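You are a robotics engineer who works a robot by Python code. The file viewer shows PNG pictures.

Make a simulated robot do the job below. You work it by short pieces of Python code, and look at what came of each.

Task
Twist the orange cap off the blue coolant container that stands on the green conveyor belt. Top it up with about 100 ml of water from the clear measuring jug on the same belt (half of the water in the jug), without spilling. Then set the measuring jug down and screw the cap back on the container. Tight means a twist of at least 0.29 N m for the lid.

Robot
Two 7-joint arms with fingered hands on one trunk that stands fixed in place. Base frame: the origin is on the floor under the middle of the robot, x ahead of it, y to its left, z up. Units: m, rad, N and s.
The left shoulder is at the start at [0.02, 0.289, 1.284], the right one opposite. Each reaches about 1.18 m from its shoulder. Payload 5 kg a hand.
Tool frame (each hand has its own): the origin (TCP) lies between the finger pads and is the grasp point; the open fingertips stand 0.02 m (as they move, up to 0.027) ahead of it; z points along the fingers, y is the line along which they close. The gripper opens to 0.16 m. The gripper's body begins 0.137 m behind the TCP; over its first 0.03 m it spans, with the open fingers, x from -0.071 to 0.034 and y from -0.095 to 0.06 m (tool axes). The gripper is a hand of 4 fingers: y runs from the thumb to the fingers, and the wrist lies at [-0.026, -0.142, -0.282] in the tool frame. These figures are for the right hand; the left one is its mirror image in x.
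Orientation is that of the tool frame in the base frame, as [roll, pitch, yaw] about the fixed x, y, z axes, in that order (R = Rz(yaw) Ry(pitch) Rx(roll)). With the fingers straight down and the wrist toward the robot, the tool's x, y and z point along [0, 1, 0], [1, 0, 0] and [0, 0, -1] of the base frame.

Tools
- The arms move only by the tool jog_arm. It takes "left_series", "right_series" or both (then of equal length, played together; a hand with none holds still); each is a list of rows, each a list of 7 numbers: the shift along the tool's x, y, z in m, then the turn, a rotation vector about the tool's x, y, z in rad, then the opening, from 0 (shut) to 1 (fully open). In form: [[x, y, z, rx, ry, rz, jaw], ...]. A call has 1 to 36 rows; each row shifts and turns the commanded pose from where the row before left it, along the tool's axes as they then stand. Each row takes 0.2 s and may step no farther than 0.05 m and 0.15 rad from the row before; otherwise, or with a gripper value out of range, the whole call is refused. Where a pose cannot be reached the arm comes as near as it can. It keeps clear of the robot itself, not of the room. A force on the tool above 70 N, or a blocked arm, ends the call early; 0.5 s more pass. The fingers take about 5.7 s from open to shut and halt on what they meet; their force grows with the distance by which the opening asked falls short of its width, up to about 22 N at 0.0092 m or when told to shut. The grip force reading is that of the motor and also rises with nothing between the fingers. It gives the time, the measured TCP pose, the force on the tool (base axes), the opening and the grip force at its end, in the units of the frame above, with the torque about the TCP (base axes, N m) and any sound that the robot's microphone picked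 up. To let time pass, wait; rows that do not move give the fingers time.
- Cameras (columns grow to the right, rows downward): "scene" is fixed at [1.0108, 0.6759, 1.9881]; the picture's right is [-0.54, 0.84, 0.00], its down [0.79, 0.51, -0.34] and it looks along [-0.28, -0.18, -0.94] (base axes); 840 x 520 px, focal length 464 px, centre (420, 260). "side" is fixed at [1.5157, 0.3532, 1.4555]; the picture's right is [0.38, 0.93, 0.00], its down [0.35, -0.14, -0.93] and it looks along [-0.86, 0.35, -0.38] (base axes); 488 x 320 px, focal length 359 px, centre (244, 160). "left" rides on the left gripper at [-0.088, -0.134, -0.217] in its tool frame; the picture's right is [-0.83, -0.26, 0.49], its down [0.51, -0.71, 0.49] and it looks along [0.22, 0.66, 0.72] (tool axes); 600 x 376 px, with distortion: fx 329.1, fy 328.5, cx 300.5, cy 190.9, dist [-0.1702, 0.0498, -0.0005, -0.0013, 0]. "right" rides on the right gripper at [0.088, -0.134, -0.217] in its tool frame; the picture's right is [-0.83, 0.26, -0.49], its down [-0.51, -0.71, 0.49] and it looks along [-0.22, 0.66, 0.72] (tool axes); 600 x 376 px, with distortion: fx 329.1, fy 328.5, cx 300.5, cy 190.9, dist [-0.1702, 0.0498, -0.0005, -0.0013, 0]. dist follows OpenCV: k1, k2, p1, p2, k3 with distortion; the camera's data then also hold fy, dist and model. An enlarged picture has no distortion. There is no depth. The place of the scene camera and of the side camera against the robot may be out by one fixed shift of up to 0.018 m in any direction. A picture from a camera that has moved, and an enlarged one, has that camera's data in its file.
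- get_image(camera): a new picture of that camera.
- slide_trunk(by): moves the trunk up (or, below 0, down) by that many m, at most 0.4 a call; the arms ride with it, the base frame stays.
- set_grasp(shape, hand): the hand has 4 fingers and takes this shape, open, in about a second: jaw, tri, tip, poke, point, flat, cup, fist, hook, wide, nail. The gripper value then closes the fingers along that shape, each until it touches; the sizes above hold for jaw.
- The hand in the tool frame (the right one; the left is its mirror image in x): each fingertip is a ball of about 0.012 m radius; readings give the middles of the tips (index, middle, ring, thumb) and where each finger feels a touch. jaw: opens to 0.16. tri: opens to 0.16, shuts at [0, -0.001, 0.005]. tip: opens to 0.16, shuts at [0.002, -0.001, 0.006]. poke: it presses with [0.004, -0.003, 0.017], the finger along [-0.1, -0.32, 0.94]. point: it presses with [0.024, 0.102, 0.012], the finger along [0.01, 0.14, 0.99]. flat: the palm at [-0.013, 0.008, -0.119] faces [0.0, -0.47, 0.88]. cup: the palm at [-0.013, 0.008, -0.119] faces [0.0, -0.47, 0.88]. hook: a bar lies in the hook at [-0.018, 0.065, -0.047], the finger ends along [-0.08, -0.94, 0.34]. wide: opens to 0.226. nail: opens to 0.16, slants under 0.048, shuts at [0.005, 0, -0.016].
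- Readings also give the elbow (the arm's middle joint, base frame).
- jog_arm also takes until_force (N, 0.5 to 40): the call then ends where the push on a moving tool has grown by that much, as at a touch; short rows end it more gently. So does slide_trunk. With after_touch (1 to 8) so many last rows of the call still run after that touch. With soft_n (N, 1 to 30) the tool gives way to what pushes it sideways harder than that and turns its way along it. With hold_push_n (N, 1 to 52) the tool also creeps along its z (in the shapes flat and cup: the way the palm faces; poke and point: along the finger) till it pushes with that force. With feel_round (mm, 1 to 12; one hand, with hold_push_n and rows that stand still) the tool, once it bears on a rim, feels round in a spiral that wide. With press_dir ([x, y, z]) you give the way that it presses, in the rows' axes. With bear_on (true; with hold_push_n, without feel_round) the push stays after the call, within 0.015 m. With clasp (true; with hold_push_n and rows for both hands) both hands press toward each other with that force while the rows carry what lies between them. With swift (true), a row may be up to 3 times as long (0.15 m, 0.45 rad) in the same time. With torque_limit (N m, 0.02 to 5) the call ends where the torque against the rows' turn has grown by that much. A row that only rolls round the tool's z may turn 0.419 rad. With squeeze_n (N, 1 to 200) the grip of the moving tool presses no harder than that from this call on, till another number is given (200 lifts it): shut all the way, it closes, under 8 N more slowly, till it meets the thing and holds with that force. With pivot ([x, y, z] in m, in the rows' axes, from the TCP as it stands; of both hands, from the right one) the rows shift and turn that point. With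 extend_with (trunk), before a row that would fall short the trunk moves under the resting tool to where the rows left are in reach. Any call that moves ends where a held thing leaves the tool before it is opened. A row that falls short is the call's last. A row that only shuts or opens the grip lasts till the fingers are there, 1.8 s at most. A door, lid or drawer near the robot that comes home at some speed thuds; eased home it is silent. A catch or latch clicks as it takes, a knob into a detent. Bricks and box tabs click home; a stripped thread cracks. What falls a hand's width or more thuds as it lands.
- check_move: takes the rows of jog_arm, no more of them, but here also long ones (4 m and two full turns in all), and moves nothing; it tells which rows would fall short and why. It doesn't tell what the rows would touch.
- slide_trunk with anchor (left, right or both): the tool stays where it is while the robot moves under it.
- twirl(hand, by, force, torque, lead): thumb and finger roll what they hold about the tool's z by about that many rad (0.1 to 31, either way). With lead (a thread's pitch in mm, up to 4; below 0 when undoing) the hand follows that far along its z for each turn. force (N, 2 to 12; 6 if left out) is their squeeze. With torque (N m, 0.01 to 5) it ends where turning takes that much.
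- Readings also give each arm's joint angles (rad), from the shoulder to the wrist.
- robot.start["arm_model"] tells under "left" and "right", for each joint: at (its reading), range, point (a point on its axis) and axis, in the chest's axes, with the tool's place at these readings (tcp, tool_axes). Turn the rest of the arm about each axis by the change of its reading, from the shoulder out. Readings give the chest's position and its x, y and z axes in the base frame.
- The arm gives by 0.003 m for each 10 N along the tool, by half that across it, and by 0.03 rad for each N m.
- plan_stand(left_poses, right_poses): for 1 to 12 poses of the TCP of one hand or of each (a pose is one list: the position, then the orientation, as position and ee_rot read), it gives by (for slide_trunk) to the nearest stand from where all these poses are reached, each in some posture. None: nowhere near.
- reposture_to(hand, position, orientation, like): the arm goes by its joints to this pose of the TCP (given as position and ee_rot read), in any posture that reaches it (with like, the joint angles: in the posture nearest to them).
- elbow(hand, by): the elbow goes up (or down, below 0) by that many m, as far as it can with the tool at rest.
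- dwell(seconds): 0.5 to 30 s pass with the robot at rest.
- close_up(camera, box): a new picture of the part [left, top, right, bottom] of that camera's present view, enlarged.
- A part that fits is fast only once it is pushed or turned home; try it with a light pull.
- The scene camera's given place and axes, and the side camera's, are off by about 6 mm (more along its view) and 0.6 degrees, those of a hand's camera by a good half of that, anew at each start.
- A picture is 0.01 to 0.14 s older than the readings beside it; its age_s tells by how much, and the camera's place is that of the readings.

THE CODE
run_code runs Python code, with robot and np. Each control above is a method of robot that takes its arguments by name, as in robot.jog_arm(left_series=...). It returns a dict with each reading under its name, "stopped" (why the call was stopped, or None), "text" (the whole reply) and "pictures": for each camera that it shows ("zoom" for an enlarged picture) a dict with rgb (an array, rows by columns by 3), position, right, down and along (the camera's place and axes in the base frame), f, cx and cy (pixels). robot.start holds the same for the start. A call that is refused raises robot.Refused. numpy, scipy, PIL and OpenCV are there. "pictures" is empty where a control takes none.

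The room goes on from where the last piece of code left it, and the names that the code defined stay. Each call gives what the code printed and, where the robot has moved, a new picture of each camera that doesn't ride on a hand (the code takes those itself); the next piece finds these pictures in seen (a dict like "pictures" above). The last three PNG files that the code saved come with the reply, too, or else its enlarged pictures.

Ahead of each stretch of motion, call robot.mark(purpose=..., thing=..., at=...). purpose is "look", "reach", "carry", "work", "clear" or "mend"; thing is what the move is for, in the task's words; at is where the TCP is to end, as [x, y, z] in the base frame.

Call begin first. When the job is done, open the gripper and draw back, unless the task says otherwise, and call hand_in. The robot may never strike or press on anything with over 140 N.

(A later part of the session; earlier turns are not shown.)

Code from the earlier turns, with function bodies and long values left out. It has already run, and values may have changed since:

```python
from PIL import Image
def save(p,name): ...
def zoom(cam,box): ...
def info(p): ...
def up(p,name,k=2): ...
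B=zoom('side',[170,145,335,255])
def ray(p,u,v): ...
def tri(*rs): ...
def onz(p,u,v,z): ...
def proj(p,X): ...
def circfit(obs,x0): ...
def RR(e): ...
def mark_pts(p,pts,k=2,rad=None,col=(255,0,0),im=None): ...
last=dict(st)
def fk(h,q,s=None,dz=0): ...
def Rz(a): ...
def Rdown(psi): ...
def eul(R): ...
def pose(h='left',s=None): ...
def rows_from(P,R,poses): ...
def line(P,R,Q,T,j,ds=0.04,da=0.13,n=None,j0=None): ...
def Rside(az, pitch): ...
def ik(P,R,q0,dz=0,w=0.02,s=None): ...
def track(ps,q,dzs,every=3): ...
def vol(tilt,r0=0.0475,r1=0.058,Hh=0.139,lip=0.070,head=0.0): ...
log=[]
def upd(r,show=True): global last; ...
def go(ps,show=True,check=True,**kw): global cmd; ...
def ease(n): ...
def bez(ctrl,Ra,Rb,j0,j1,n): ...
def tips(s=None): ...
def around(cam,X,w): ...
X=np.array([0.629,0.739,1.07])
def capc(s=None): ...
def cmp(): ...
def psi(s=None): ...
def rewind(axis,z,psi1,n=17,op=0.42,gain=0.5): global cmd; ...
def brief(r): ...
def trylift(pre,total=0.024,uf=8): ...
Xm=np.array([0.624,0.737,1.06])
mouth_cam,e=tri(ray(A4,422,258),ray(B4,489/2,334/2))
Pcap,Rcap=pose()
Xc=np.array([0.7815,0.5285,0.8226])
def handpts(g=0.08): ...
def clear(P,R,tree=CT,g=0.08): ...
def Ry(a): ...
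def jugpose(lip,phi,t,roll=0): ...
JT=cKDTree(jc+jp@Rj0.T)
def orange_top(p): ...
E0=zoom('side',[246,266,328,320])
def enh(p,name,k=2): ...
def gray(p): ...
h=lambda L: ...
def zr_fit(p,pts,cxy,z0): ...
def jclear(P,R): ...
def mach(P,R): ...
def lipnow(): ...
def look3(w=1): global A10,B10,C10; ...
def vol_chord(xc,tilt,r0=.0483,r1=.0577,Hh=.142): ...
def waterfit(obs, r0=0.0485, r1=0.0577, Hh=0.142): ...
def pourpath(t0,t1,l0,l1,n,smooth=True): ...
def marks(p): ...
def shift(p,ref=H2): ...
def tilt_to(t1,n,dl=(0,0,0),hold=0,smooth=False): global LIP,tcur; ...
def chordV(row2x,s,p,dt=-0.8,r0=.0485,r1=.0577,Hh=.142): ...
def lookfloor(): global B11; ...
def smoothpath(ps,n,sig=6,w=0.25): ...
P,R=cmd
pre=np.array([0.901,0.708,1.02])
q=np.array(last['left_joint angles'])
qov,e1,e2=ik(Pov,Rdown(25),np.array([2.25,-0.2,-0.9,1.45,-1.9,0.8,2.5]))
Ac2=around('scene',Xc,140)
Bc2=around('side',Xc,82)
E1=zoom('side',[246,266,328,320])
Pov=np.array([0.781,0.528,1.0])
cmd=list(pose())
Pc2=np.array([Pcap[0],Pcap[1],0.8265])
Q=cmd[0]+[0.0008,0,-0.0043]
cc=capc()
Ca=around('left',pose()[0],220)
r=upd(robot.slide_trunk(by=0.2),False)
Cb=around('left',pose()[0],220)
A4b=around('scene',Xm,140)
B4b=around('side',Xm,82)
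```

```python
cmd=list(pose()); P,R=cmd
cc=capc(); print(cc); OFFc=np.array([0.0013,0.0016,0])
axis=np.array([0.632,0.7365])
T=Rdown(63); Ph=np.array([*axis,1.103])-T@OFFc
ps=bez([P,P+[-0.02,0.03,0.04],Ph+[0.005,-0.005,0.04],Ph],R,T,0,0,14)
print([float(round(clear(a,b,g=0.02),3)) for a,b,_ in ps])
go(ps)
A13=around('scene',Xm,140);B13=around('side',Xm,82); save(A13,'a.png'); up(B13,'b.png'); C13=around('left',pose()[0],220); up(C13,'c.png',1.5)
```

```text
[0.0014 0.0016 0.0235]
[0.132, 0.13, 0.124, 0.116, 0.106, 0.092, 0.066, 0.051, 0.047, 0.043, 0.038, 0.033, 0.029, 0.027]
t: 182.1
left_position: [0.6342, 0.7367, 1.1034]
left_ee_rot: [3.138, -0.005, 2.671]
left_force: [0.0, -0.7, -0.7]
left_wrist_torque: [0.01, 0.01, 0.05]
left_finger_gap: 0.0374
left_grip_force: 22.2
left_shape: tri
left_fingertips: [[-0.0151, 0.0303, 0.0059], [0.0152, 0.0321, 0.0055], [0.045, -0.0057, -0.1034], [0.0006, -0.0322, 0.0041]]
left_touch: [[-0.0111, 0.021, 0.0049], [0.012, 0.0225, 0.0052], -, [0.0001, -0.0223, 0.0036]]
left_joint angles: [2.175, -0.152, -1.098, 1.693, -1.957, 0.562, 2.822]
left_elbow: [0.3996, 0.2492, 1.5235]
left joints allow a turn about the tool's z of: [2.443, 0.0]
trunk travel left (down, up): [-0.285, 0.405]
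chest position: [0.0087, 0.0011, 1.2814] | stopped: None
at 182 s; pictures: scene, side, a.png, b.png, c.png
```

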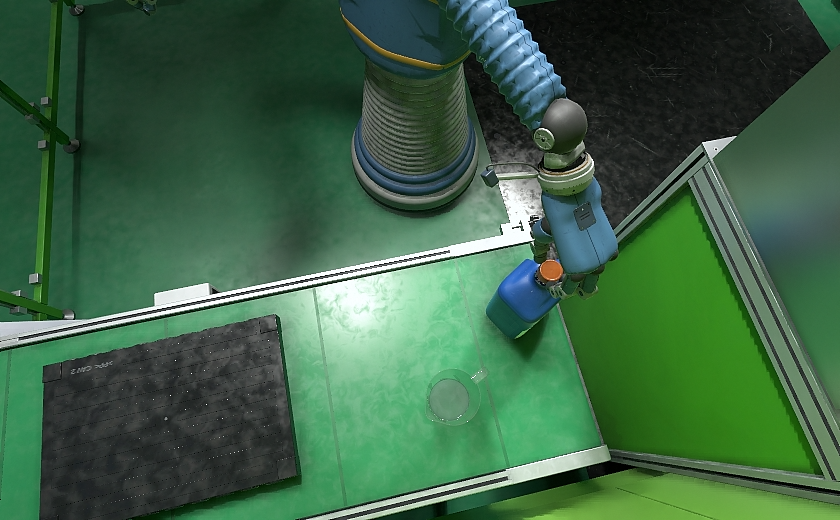

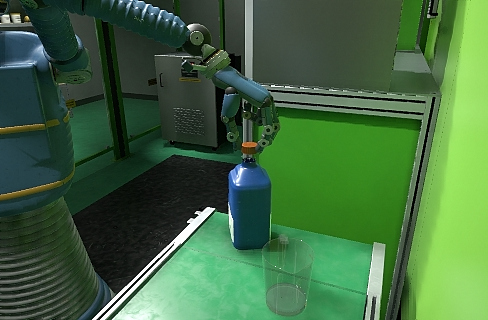

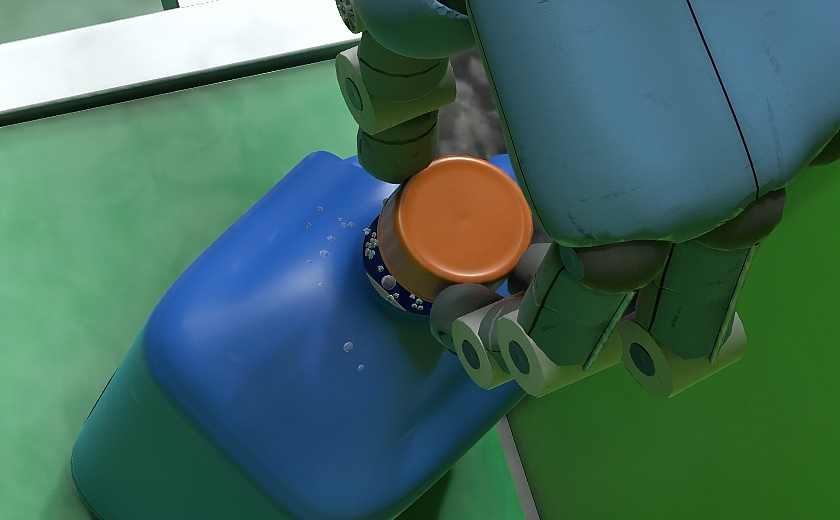

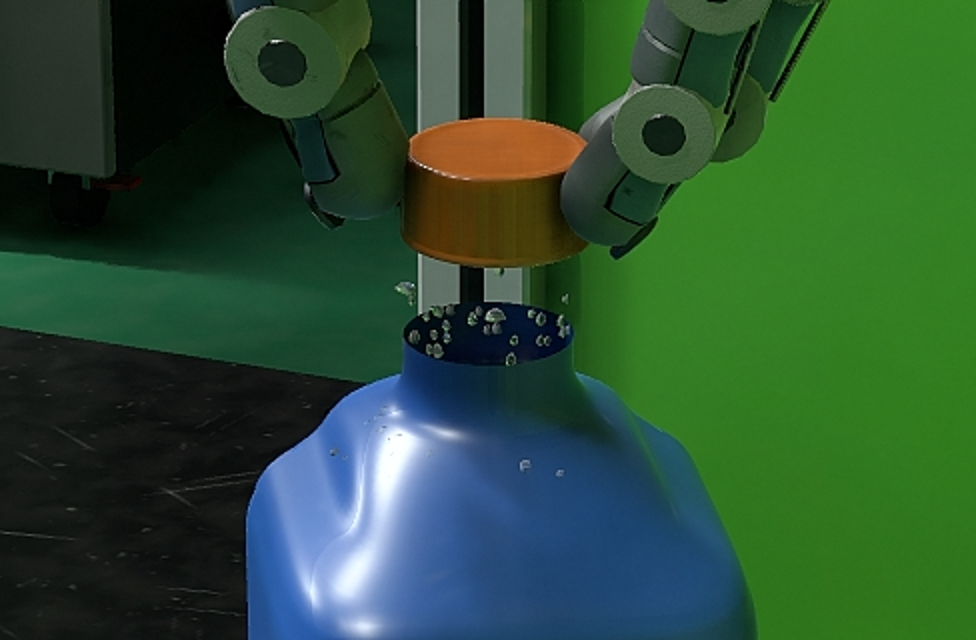

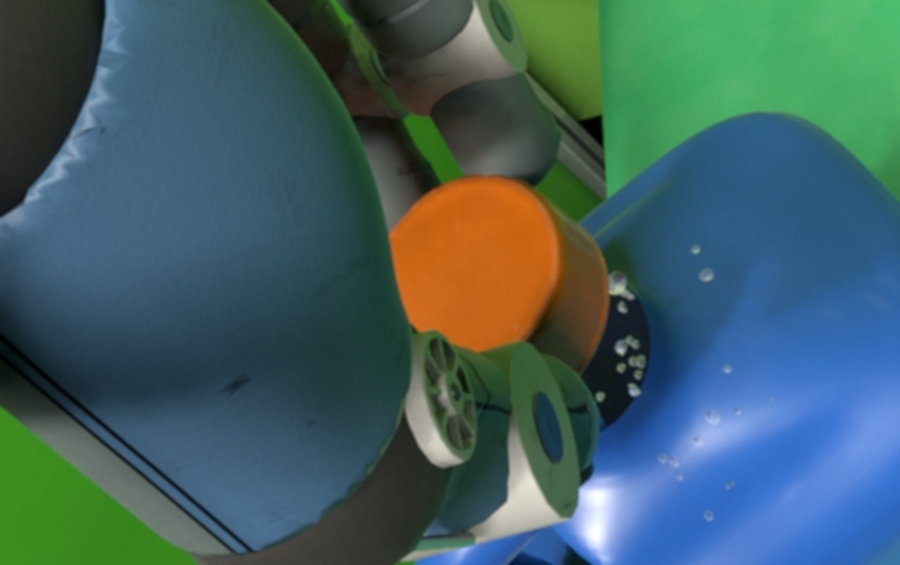

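```python
a,e=tri(ray(A13,464,219),ray(B13,498/2,149/2)); d=mouth_cam-a; print(a,e,d)
assert np.hypot(d[0],d[1])<0.005
cmd=list(pose()); P,R=cmd
p1=P+[d[0],d[1],-0.005]
r=go(line(P,R,p1,T,0,n=2)+line(p1,T,p1-[0,0,0.03],T,0,ds=0.0015),until_force=4,show=False); brief(r)
A13=around('scene',Xm,140);B13=around('side',X,82); save(A13,'a.png'); up(B13,'b.png'); C13=around('left',pose()[0],220); up(C13,'c.png',1.5)
```

```text
[0.6209 0.7382 1.1043] [0.0007, 0.0007] [-0.0004 -0.0021 -0.0484]
{'t': 187.2, 'left_position': [0.6342, 0.734, 1.0744], 'left_ee_rot': [-3.14, 0.004, 2.67], 'left_force': [0.9, 1.7, 0.1], 'left_mean force': None, 'left_wrist_torque': [0.04, -0.05, 0.0], 'left_finger_gap': 0.0385, 'left_grip_force': 21.9, 'left_touch': [[-0.0108, 0.0208, 0.0048], [0.0113, 0.0231, 0.0039], None, [0.0009, -0.0225, 0.0039]], 'stopped': "stopped in row 23 (left hand): the force on the tool changed by as much as was asked; the commanded pose now lies on the row's line, as far along as the tool got"} []
at 187 s; pictures: scene, side, a.png, b.png, c.png
```

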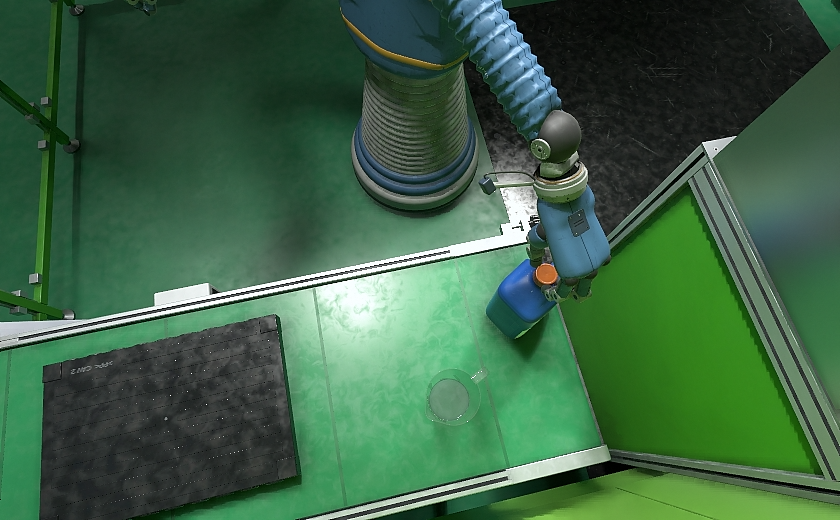

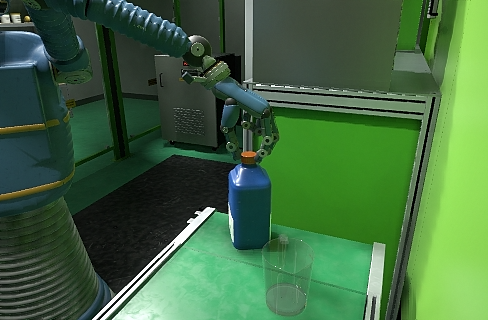

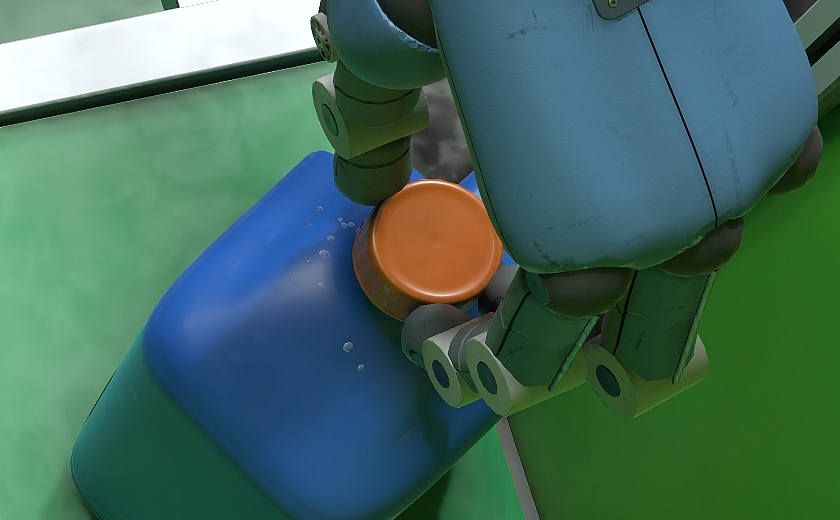

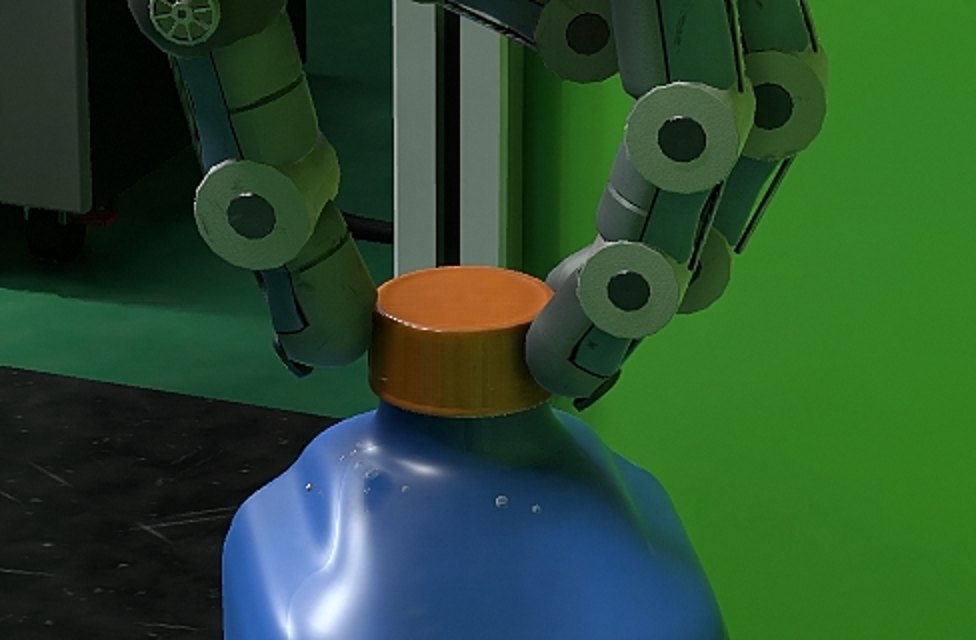

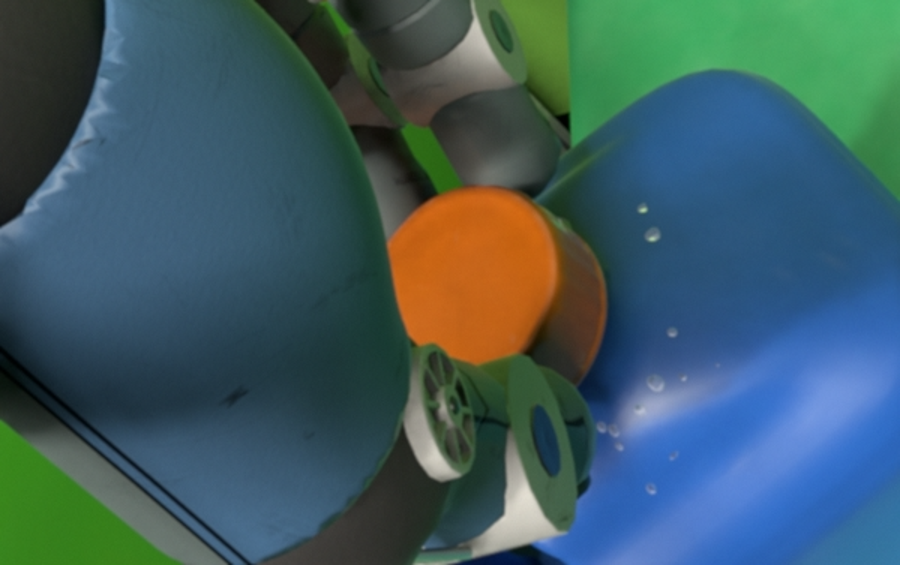

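```python
Bref=zoom('side',[190,140,370,258]); Aref=zoom('scene',[460,250,610,345])
cc=capc(); P,R=pose(); print(cc,P+R@[cc[0],cc[1],0])
rows=[[0,0.0004,0,0,0,0.07,0]]+[[0,0,0,0,0,0.158,0]]*14+[[0,0,0,0,0,0.07,0]]
ck=robot.check_move(left_series=rows)['text']; print(ck); assert 'short' not in ck
robot.mark(purpose='work',thing='orange cap',at=[0.632,0.737,1.072])
r=upd(robot.jog_arm(left_series=rows,hold_push_n=7,torque_limit=0.35,pivot=[float(cc[0]),float(cc[1]),0.0]))
cmp(); cc=capc(); P,R=pose(); print(cc,P+R@[cc[0],cc[1],0])
up(around('side',X,82),'b.png')
```

```text
[0.0024 0.0011 0.0237] [0.6326 0.7361 1.0744]
every row is in reach
left fingertips at the last pose, as now bent (base frame): [[0.628, 0.701, 1.068], [0.659, 0.708, 1.069], [0.674, 0.754, 1.177], [0.625, 0.764, 1.07]]
t: 191.0
left_position: [0.6298, 0.7352, 1.0724]
left_ee_rot: [3.133, -0.003, 0.317]
left_force: [-1.2, 1.6, 7.8]
left_wrist_torque: [0.02, -0.01, 0.05]
left_finger_gap: 0.0387
left_grip_force: 21.6
left_shape: tri
left_fingertips: [[-0.0154, 0.029, 0.0062], [0.0164, 0.0302, 0.0054], [0.045, -0.0057, -0.1034], [-0.0003, -0.0338, 0.0034]]
left_touch: [[-0.0104, 0.0207, 0.0045], [0.0113, 0.0225, 0.0035], -, [-0.0002, -0.0219, 0.0036]]
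left_joint angles: [2.105, 0.641, -0.581, 0.703, -2.363, 1.667, 0.962]
left_elbow: [0.3347, 0.5689, 1.4342]
left joints allow a turn about the tool's z of: [0.175, -2.443]
trunk travel left (down, up): [-0.285, 0.405]
chest position: [0.008, 0.0027, 1.2816] | stopped: None
[0.0021 0.0012 0.0232] [0.6322 0.7347 1.0724]
at 191 s; pictures: scene, side, a.png, c.png, b.png
```

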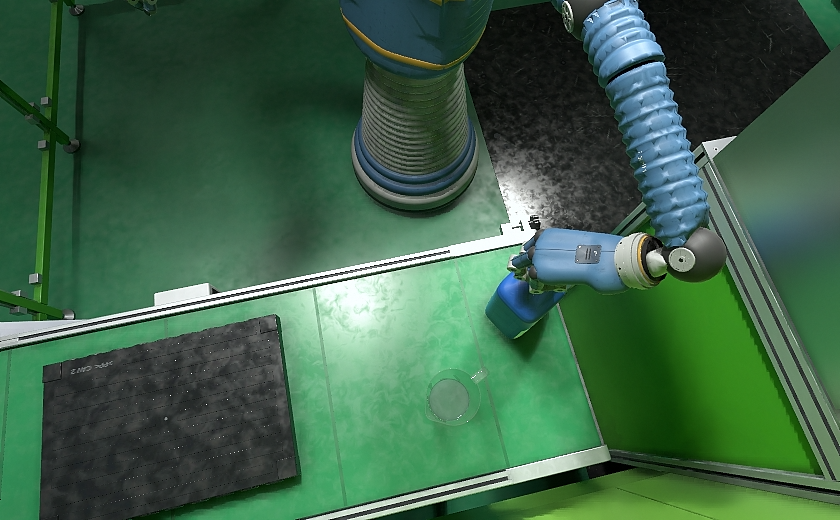

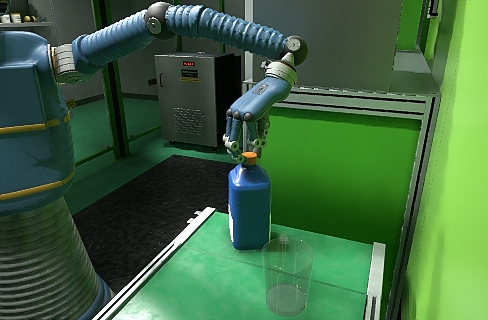

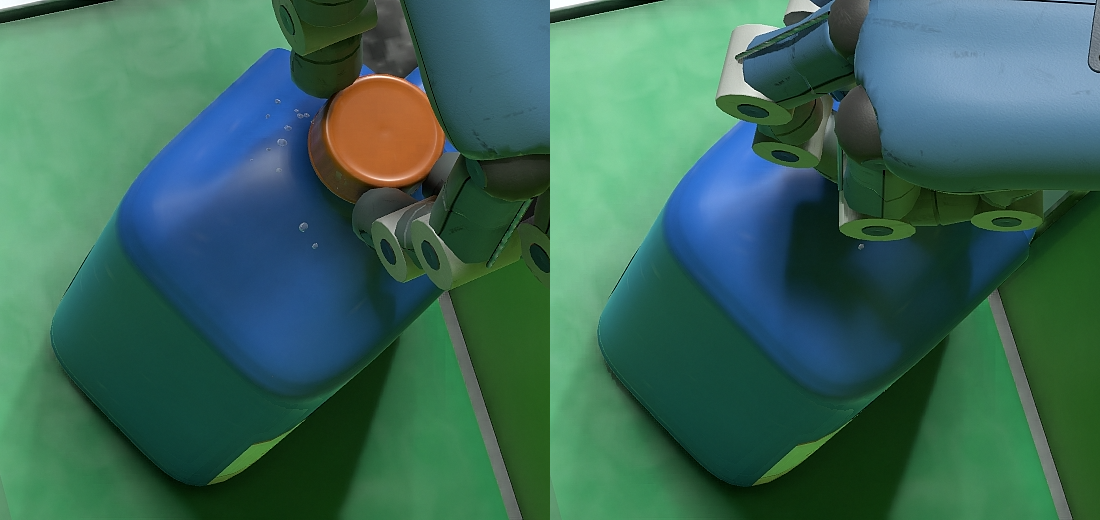

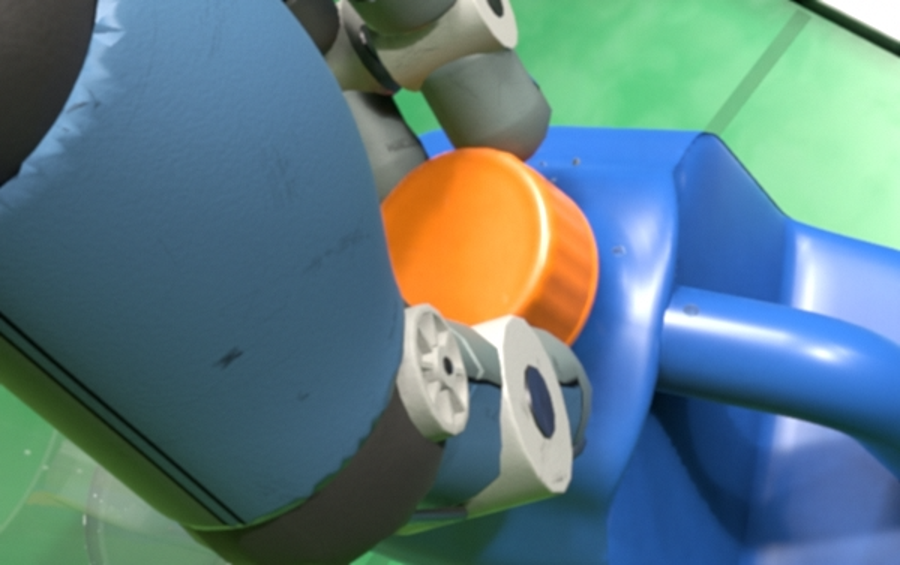

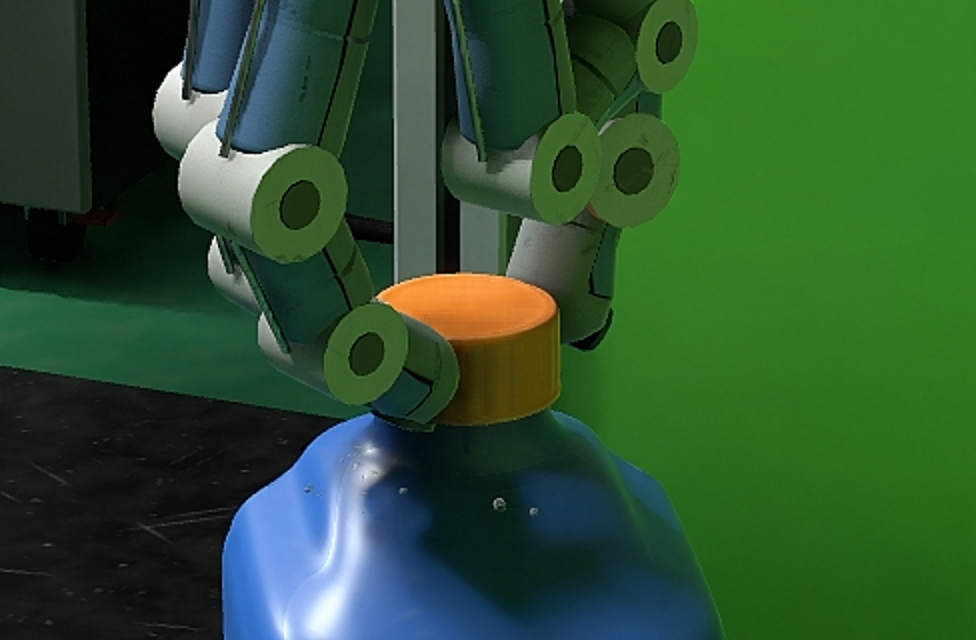

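```python
robot.mark(purpose='work',thing='orange cap',at=[0.631,0.734,1.07])
rewind([0.6322,0.7358],1.0715,61)
cc=capc(); P,R=pose(); print(cc,P+R@[cc[0],cc[1],0])
assert abs(cc[2]-0.0238)<0.002 and np.hypot(cc[0],cc[1])<0.006
rows=[[0,0,0,0,0,0.06,0]]+[[0,0,0,0,0,0.14,0]]*10+[[0,0,0,0,0,0.085,0]]*10
ck=robot.check_move(left_series=rows)['text']; assert 'short' not in ck, ck
robot.mark(purpose='work',thing='orange cap',at=[0.632,0.737,1.069])
r=upd(robot.jog_arm(left_series=rows,hold_push_n=15,torque_limit=0.35,pivot=[float(cc[0]),float(cc[1]),0.0]))
cmp(); cc=capc(); P,R=pose(); print(cc,P+R@[cc[0],cc[1],0],psi())
up(around('side',X,82),'b.png')
```

```text
after rewind [0.6303 0.7346 1.0676] 61.37574657024797 err [ 0.0009 -0.0006  0.0039] None [-0.2, -0.3, -0.2]
{'t': 199.4, 'left_position': [0.6314, 0.7346, 1.069], 'left_ee_rot': [3.139, -0.002, 2.635], 'left_force': [0.7, 0.8, 0.2], 'left_mean force': [0.54, 1.19, 0.11], 'left_wrist_torque': [0.03, -0.07, -0.02], 'left_finger_gap': 0.0376, 'left_grip_force': 15.0, 'left_touch': [[-0.0103, 0.0228, 0.0077], [0.0122, 0.0214, 0.0057], None, [-0.001, -0.0219, 0.0043]], 'stopped': None} []
[-0.0003  0.0016  0.0235] [0.6324 0.7358 1.069 ]
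t: 204.7
left_position: [0.6345, 0.7378, 1.0671]
left_ee_rot: [3.138, 0.005, 0.339]
left_force: [-1.9, -0.3, 2.3]
left_wrist_torque: [0.0, 0.04, 0.21]
left_finger_gap: 0.0394
left_grip_force: 22.6
left_shape: tri
left_fingertips: [[-0.0147, 0.032, 0.0064], [0.0159, 0.0293, 0.0047], [0.0452, -0.007, -0.1023], [-0.0047, -0.0315, 0.0039]]
left_touch: [[-0.012, 0.0234, 0.0055], [0.0106, 0.0213, 0.0047], -, [-0.0031, -0.0217, 0.0034]]
left_joint angles: [2.063, 0.616, -0.661, 0.686, -2.258, 1.688, 0.962]
left_elbow: [0.3433, 0.5666, 1.4257]
left joints allow a turn about the tool's z of: [0.175, -2.443]
trunk travel left (down, up): [-0.285, 0.405]
chest position: [0.0077, 0.0027, 1.282]
stopped in row 21 (left hand): the torque grew by the amount asked; the commanded pose is now the measured one | stopped: stopped in row 21 (left hand): the torque grew by the amount asked; the commanded pose is now the measured one
[-0.0026  0.0018  0.0235] [0.6326 0.7352 1.0671] -70.57570152548575
at 205 s; pictures: scene, side, a.png, c.png, b.png
```

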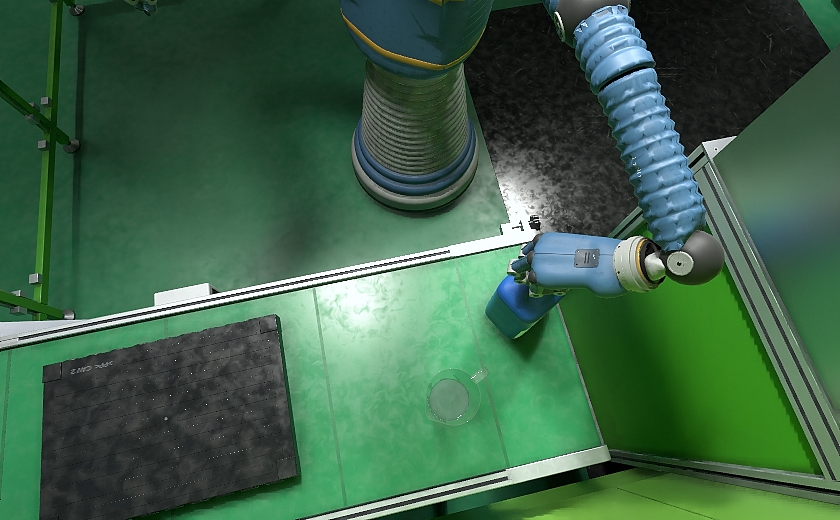

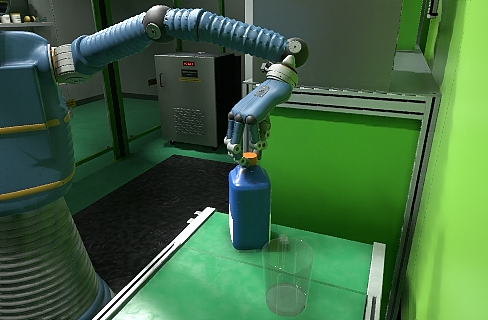

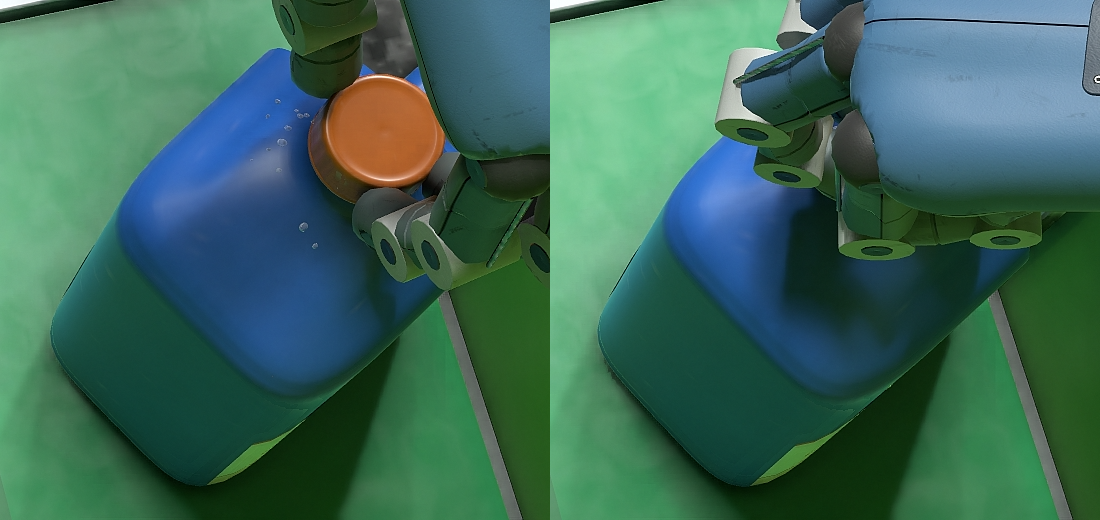

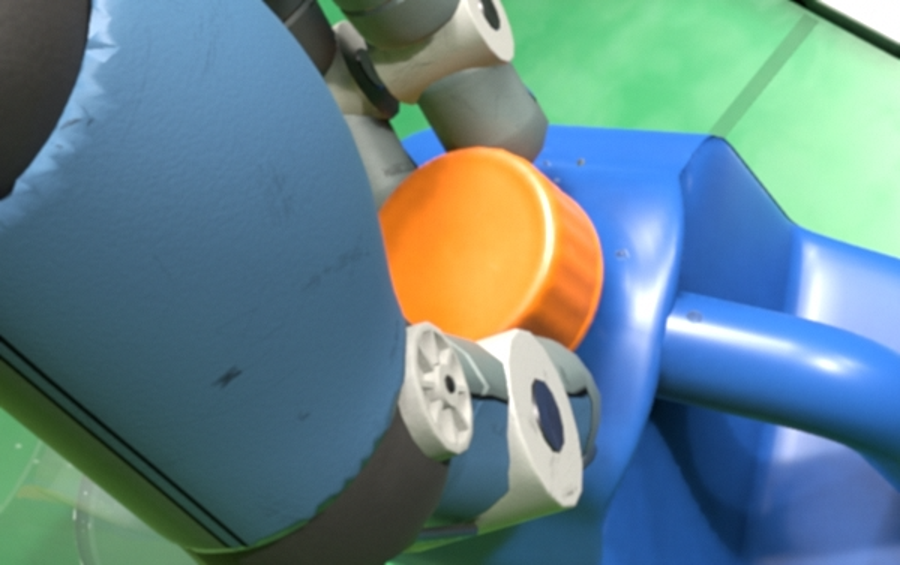

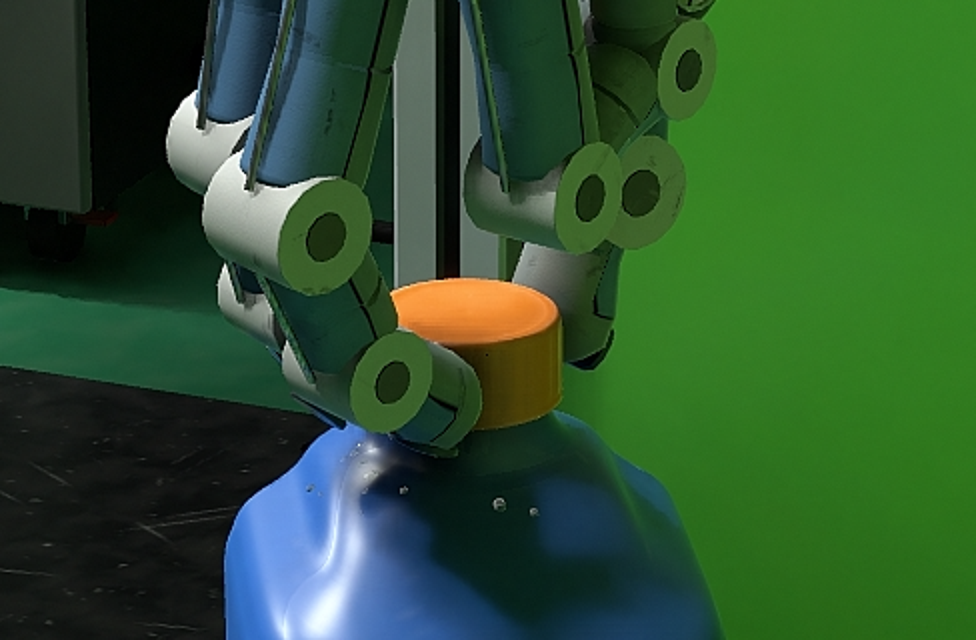

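```python
rows=[[0,0,0,0,0,0,0]]*3+[[0,0,0,0,0,0.02,0]]*7+[[0]*7]*2
ck=robot.check_move(left_series=rows)['text']; print(ck); assert 'short' not in ck
r=upd(robot.jog_arm(left_series=rows,hold_push_n=15,torque_limit=0.36,pivot=[float(cc[0]),float(cc[1]),0.0]))
cmp(); cc=capc(); P,R=pose(); print(cc,P+R@[cc[0],cc[1],0],psi())
print('torque about the cap axis',np.array(r['left_wrist_torque'])-np.cross(R@[cc[0],cc[1],0],r.get('left_mean force') or r['left_force']))
up(around('side',X,82),'b.png')
```

```text
every row is in reach
left fingertips at the last pose, as now bent (base frame): [[0.625, 0.703, 1.06], [0.655, 0.711, 1.061], [0.676, 0.752, 1.169], [0.624, 0.767, 1.062]]
t: 208.6
left_position: [0.6341, 0.7369, 1.0655]
left_ee_rot: [3.14, 0.0, 0.203]
left_force: [-3.5, 2.3, 16.0]
left_mean force: [-2.91, 1.19, 15.15]
left_wrist_torque: [0.01, 0.13, 0.46]
left_finger_gap: 0.0401
left_grip_force: 22.4
left_shape: tri
left_fingertips: [[-0.0147, 0.032, 0.0064], [0.0152, 0.0281, 0.0047], [0.0452, -0.007, -0.1023], [-0.0051, -0.0318, 0.0039]]
left_touch: [[-0.0125, 0.0228, 0.0061], [0.0112, 0.0194, 0.0046], -, [-0.004, -0.0221, 0.0032]]
left_joint angles: [1.969, 0.642, -0.627, 0.522, -2.265, 1.799, 0.918]
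left_elbow: [0.3492, 0.5721, 1.3893]
left joints allow a turn about the tool's z of: [0.0, -2.618]
trunk travel left (down, up): [-0.285, 0.405]
chest position: [0.0071, 0.0017, 1.2838] | stopped: None
[-0.0035  0.0012  0.0234] [0.6309 0.735  1.0655] -78.36895675884429
torque about the cap axis [0.0392 0.0819 0.4694]
at 209 s; pictures: scene, side, a.png, c.png, b.png
```

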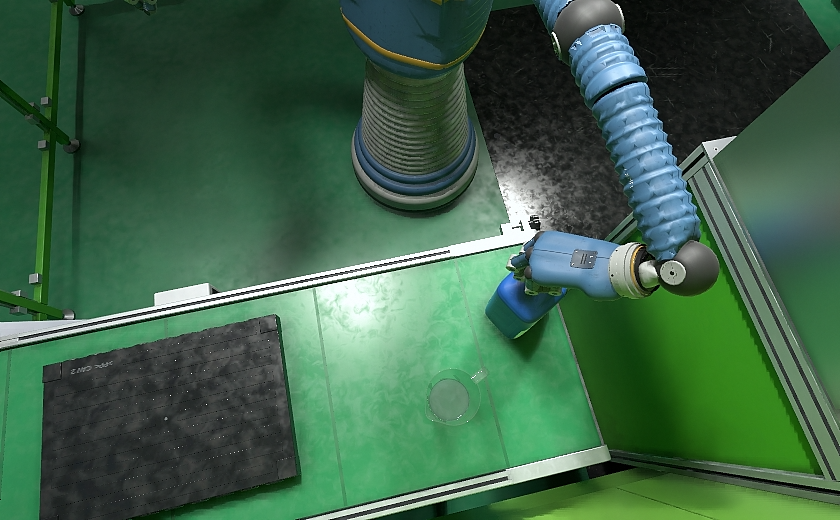

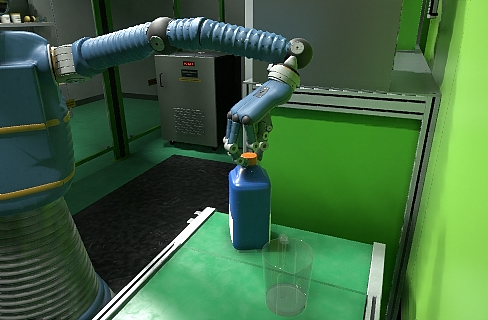

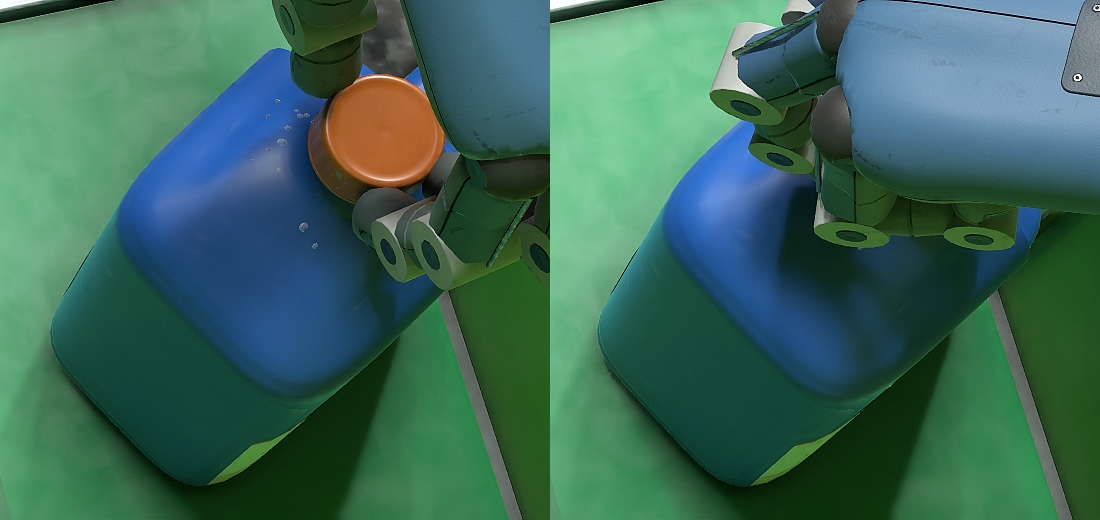

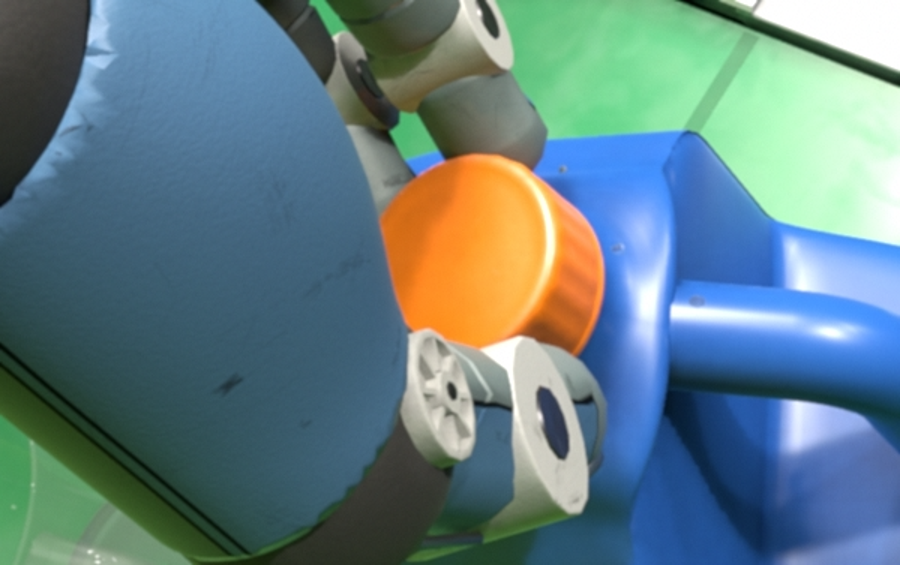

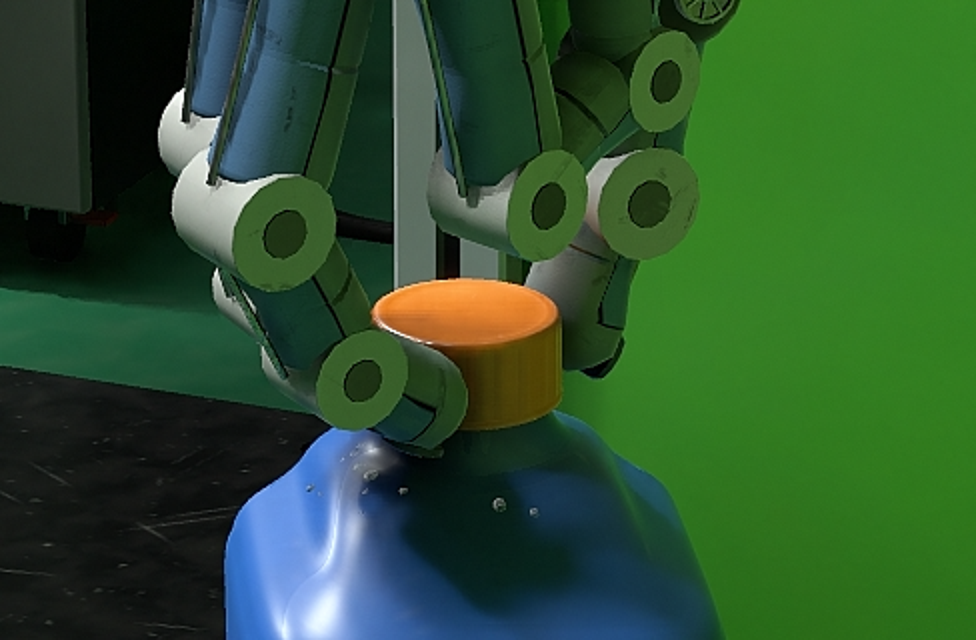

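```python
cmd=list(pose()); P,R=cmd
End=np.array([0.50,0.62,1.28])
robot.mark(purpose='clear',thing='orange cap',at=End.tolist())
P1=P+[-0.0005,0,0.004]
ps=[(P1,R,0),(P1,R,0.45)]+bez([P1,P1+[0,0,0.12],P1+[-0.03,-0.03,0.19],End],R,Rdown(-15),0.5,1,16)
print([float(round(clear(a,b,g=0.04),3)) for a,b,_ in ps])
go(ps)
save(zoom('scene',[400,230,620,450]),'a.png'); up(zoom('side',[190,140,370,320]),'b.png')
Bend=zoom('side',[170,145,335,255]); Image.fromarray(np.hstack([B['rgb'][:,140:340],Bend['rgb'][:,140:340]])).resize((1000,800),Image.BICUBIC).save('c.png')
print([ (r['t'],k,r[k]) for r in log for k in r if 'sound' in k.lower() or 'hear' in k.lower()])
```

```text
[0.017, 0.017, 0.018, 0.024, 0.036, 0.054, 0.075, 0.096, 0.118, 0.138, 0.155, 0.169, 0.182, 0.193, 0.203, 0.211, 0.217, 0.219]
t: 213.5
left_position: [0.4984, 0.6219, 1.2743]
left_ee_rot: [3.137, -0.004, 1.297]
left_force: [-0.7, -0.7, -0.2]
left_wrist_torque: [0.01, -0.01, -0.02]
left_finger_gap: 0.1554
left_grip_force: 0.1
left_shape: tri
left_fingertips: [[-0.0162, 0.091, 0.0051], [0.0138, 0.0922, 0.0061], [0.0455, -0.0116, -0.0874], [0.0005, -0.0924, 0.0019]]
left_joint angles: [2.731, -0.003, -1.103, 1.805, -2.037, 1.215, 1.37]
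left_elbow: [0.2143, 0.3161, 1.6881]
left joints allow a turn about the tool's z of: [1.92, -1.222]
trunk travel left (down, up): [-0.285, 0.405]
chest position: [0.0069, 0.0001, 1.2818] | stopped: None
[]
at 213 s; pictures: scene, side, a.png, b.png, c.png
```

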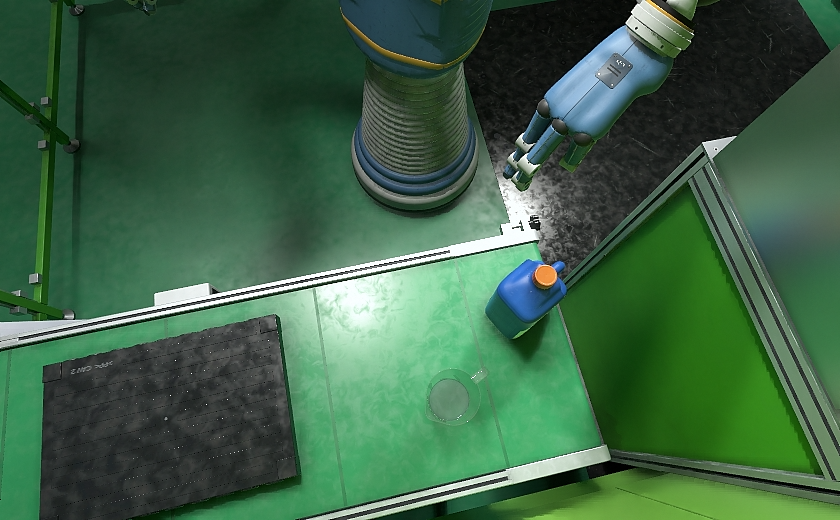

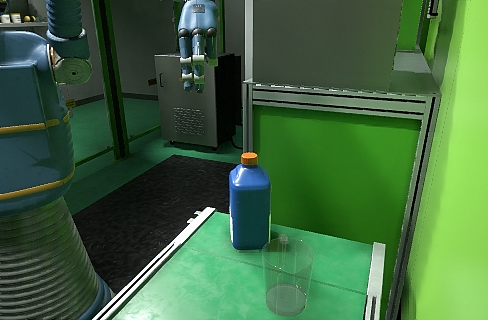

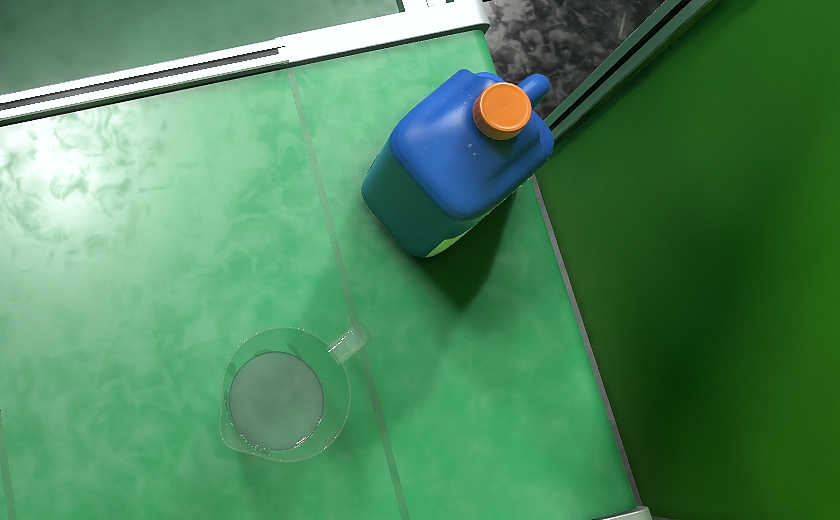

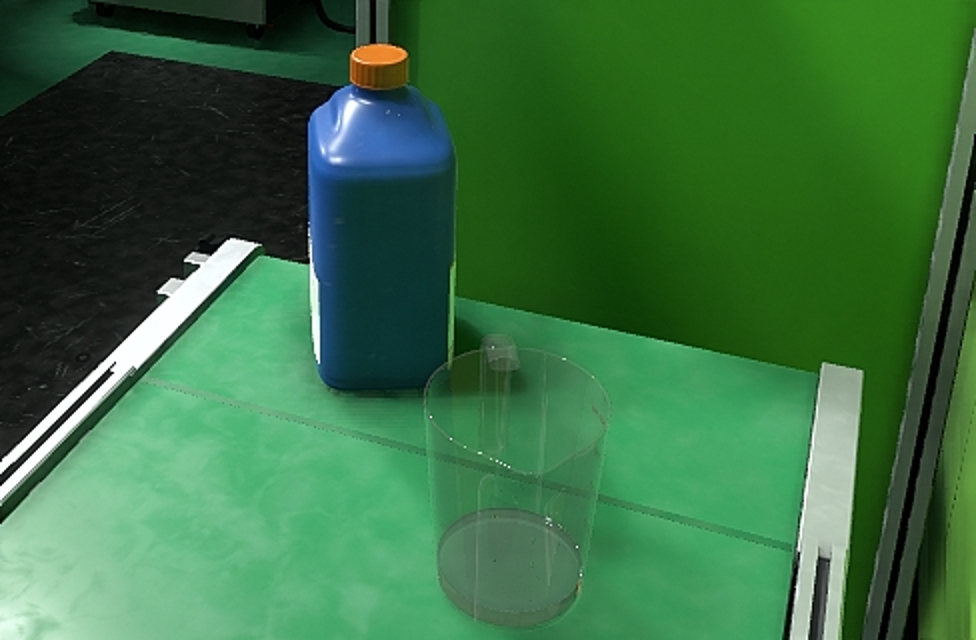

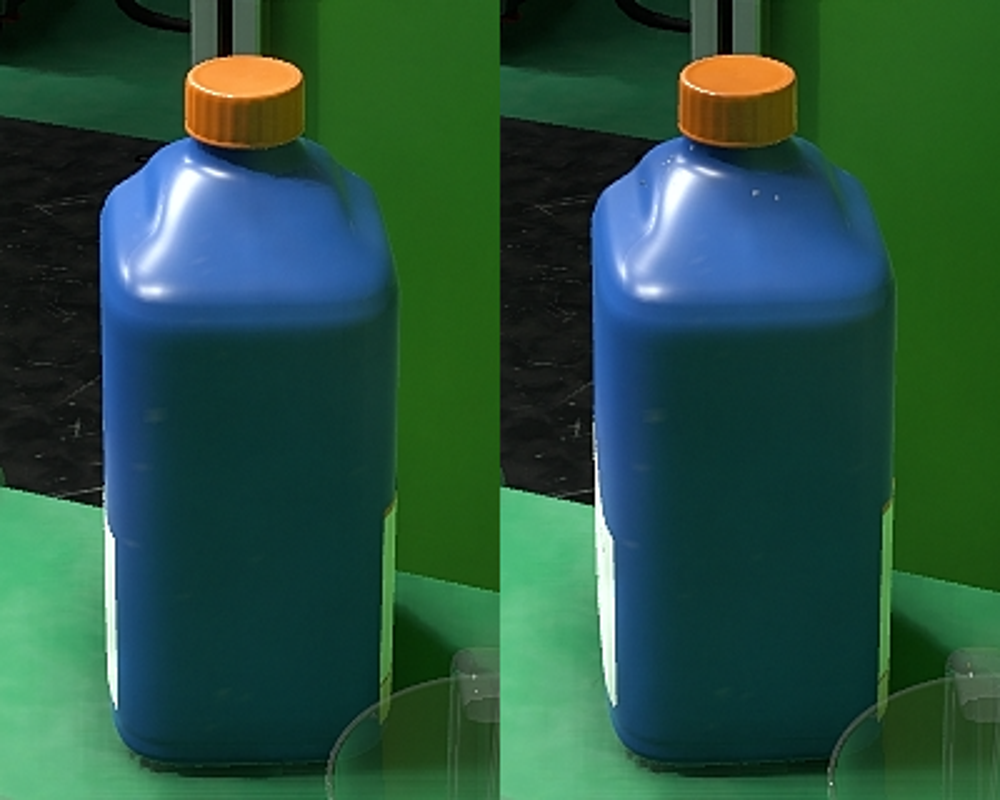

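Request:
hand_in()

```text
Handed in.
```

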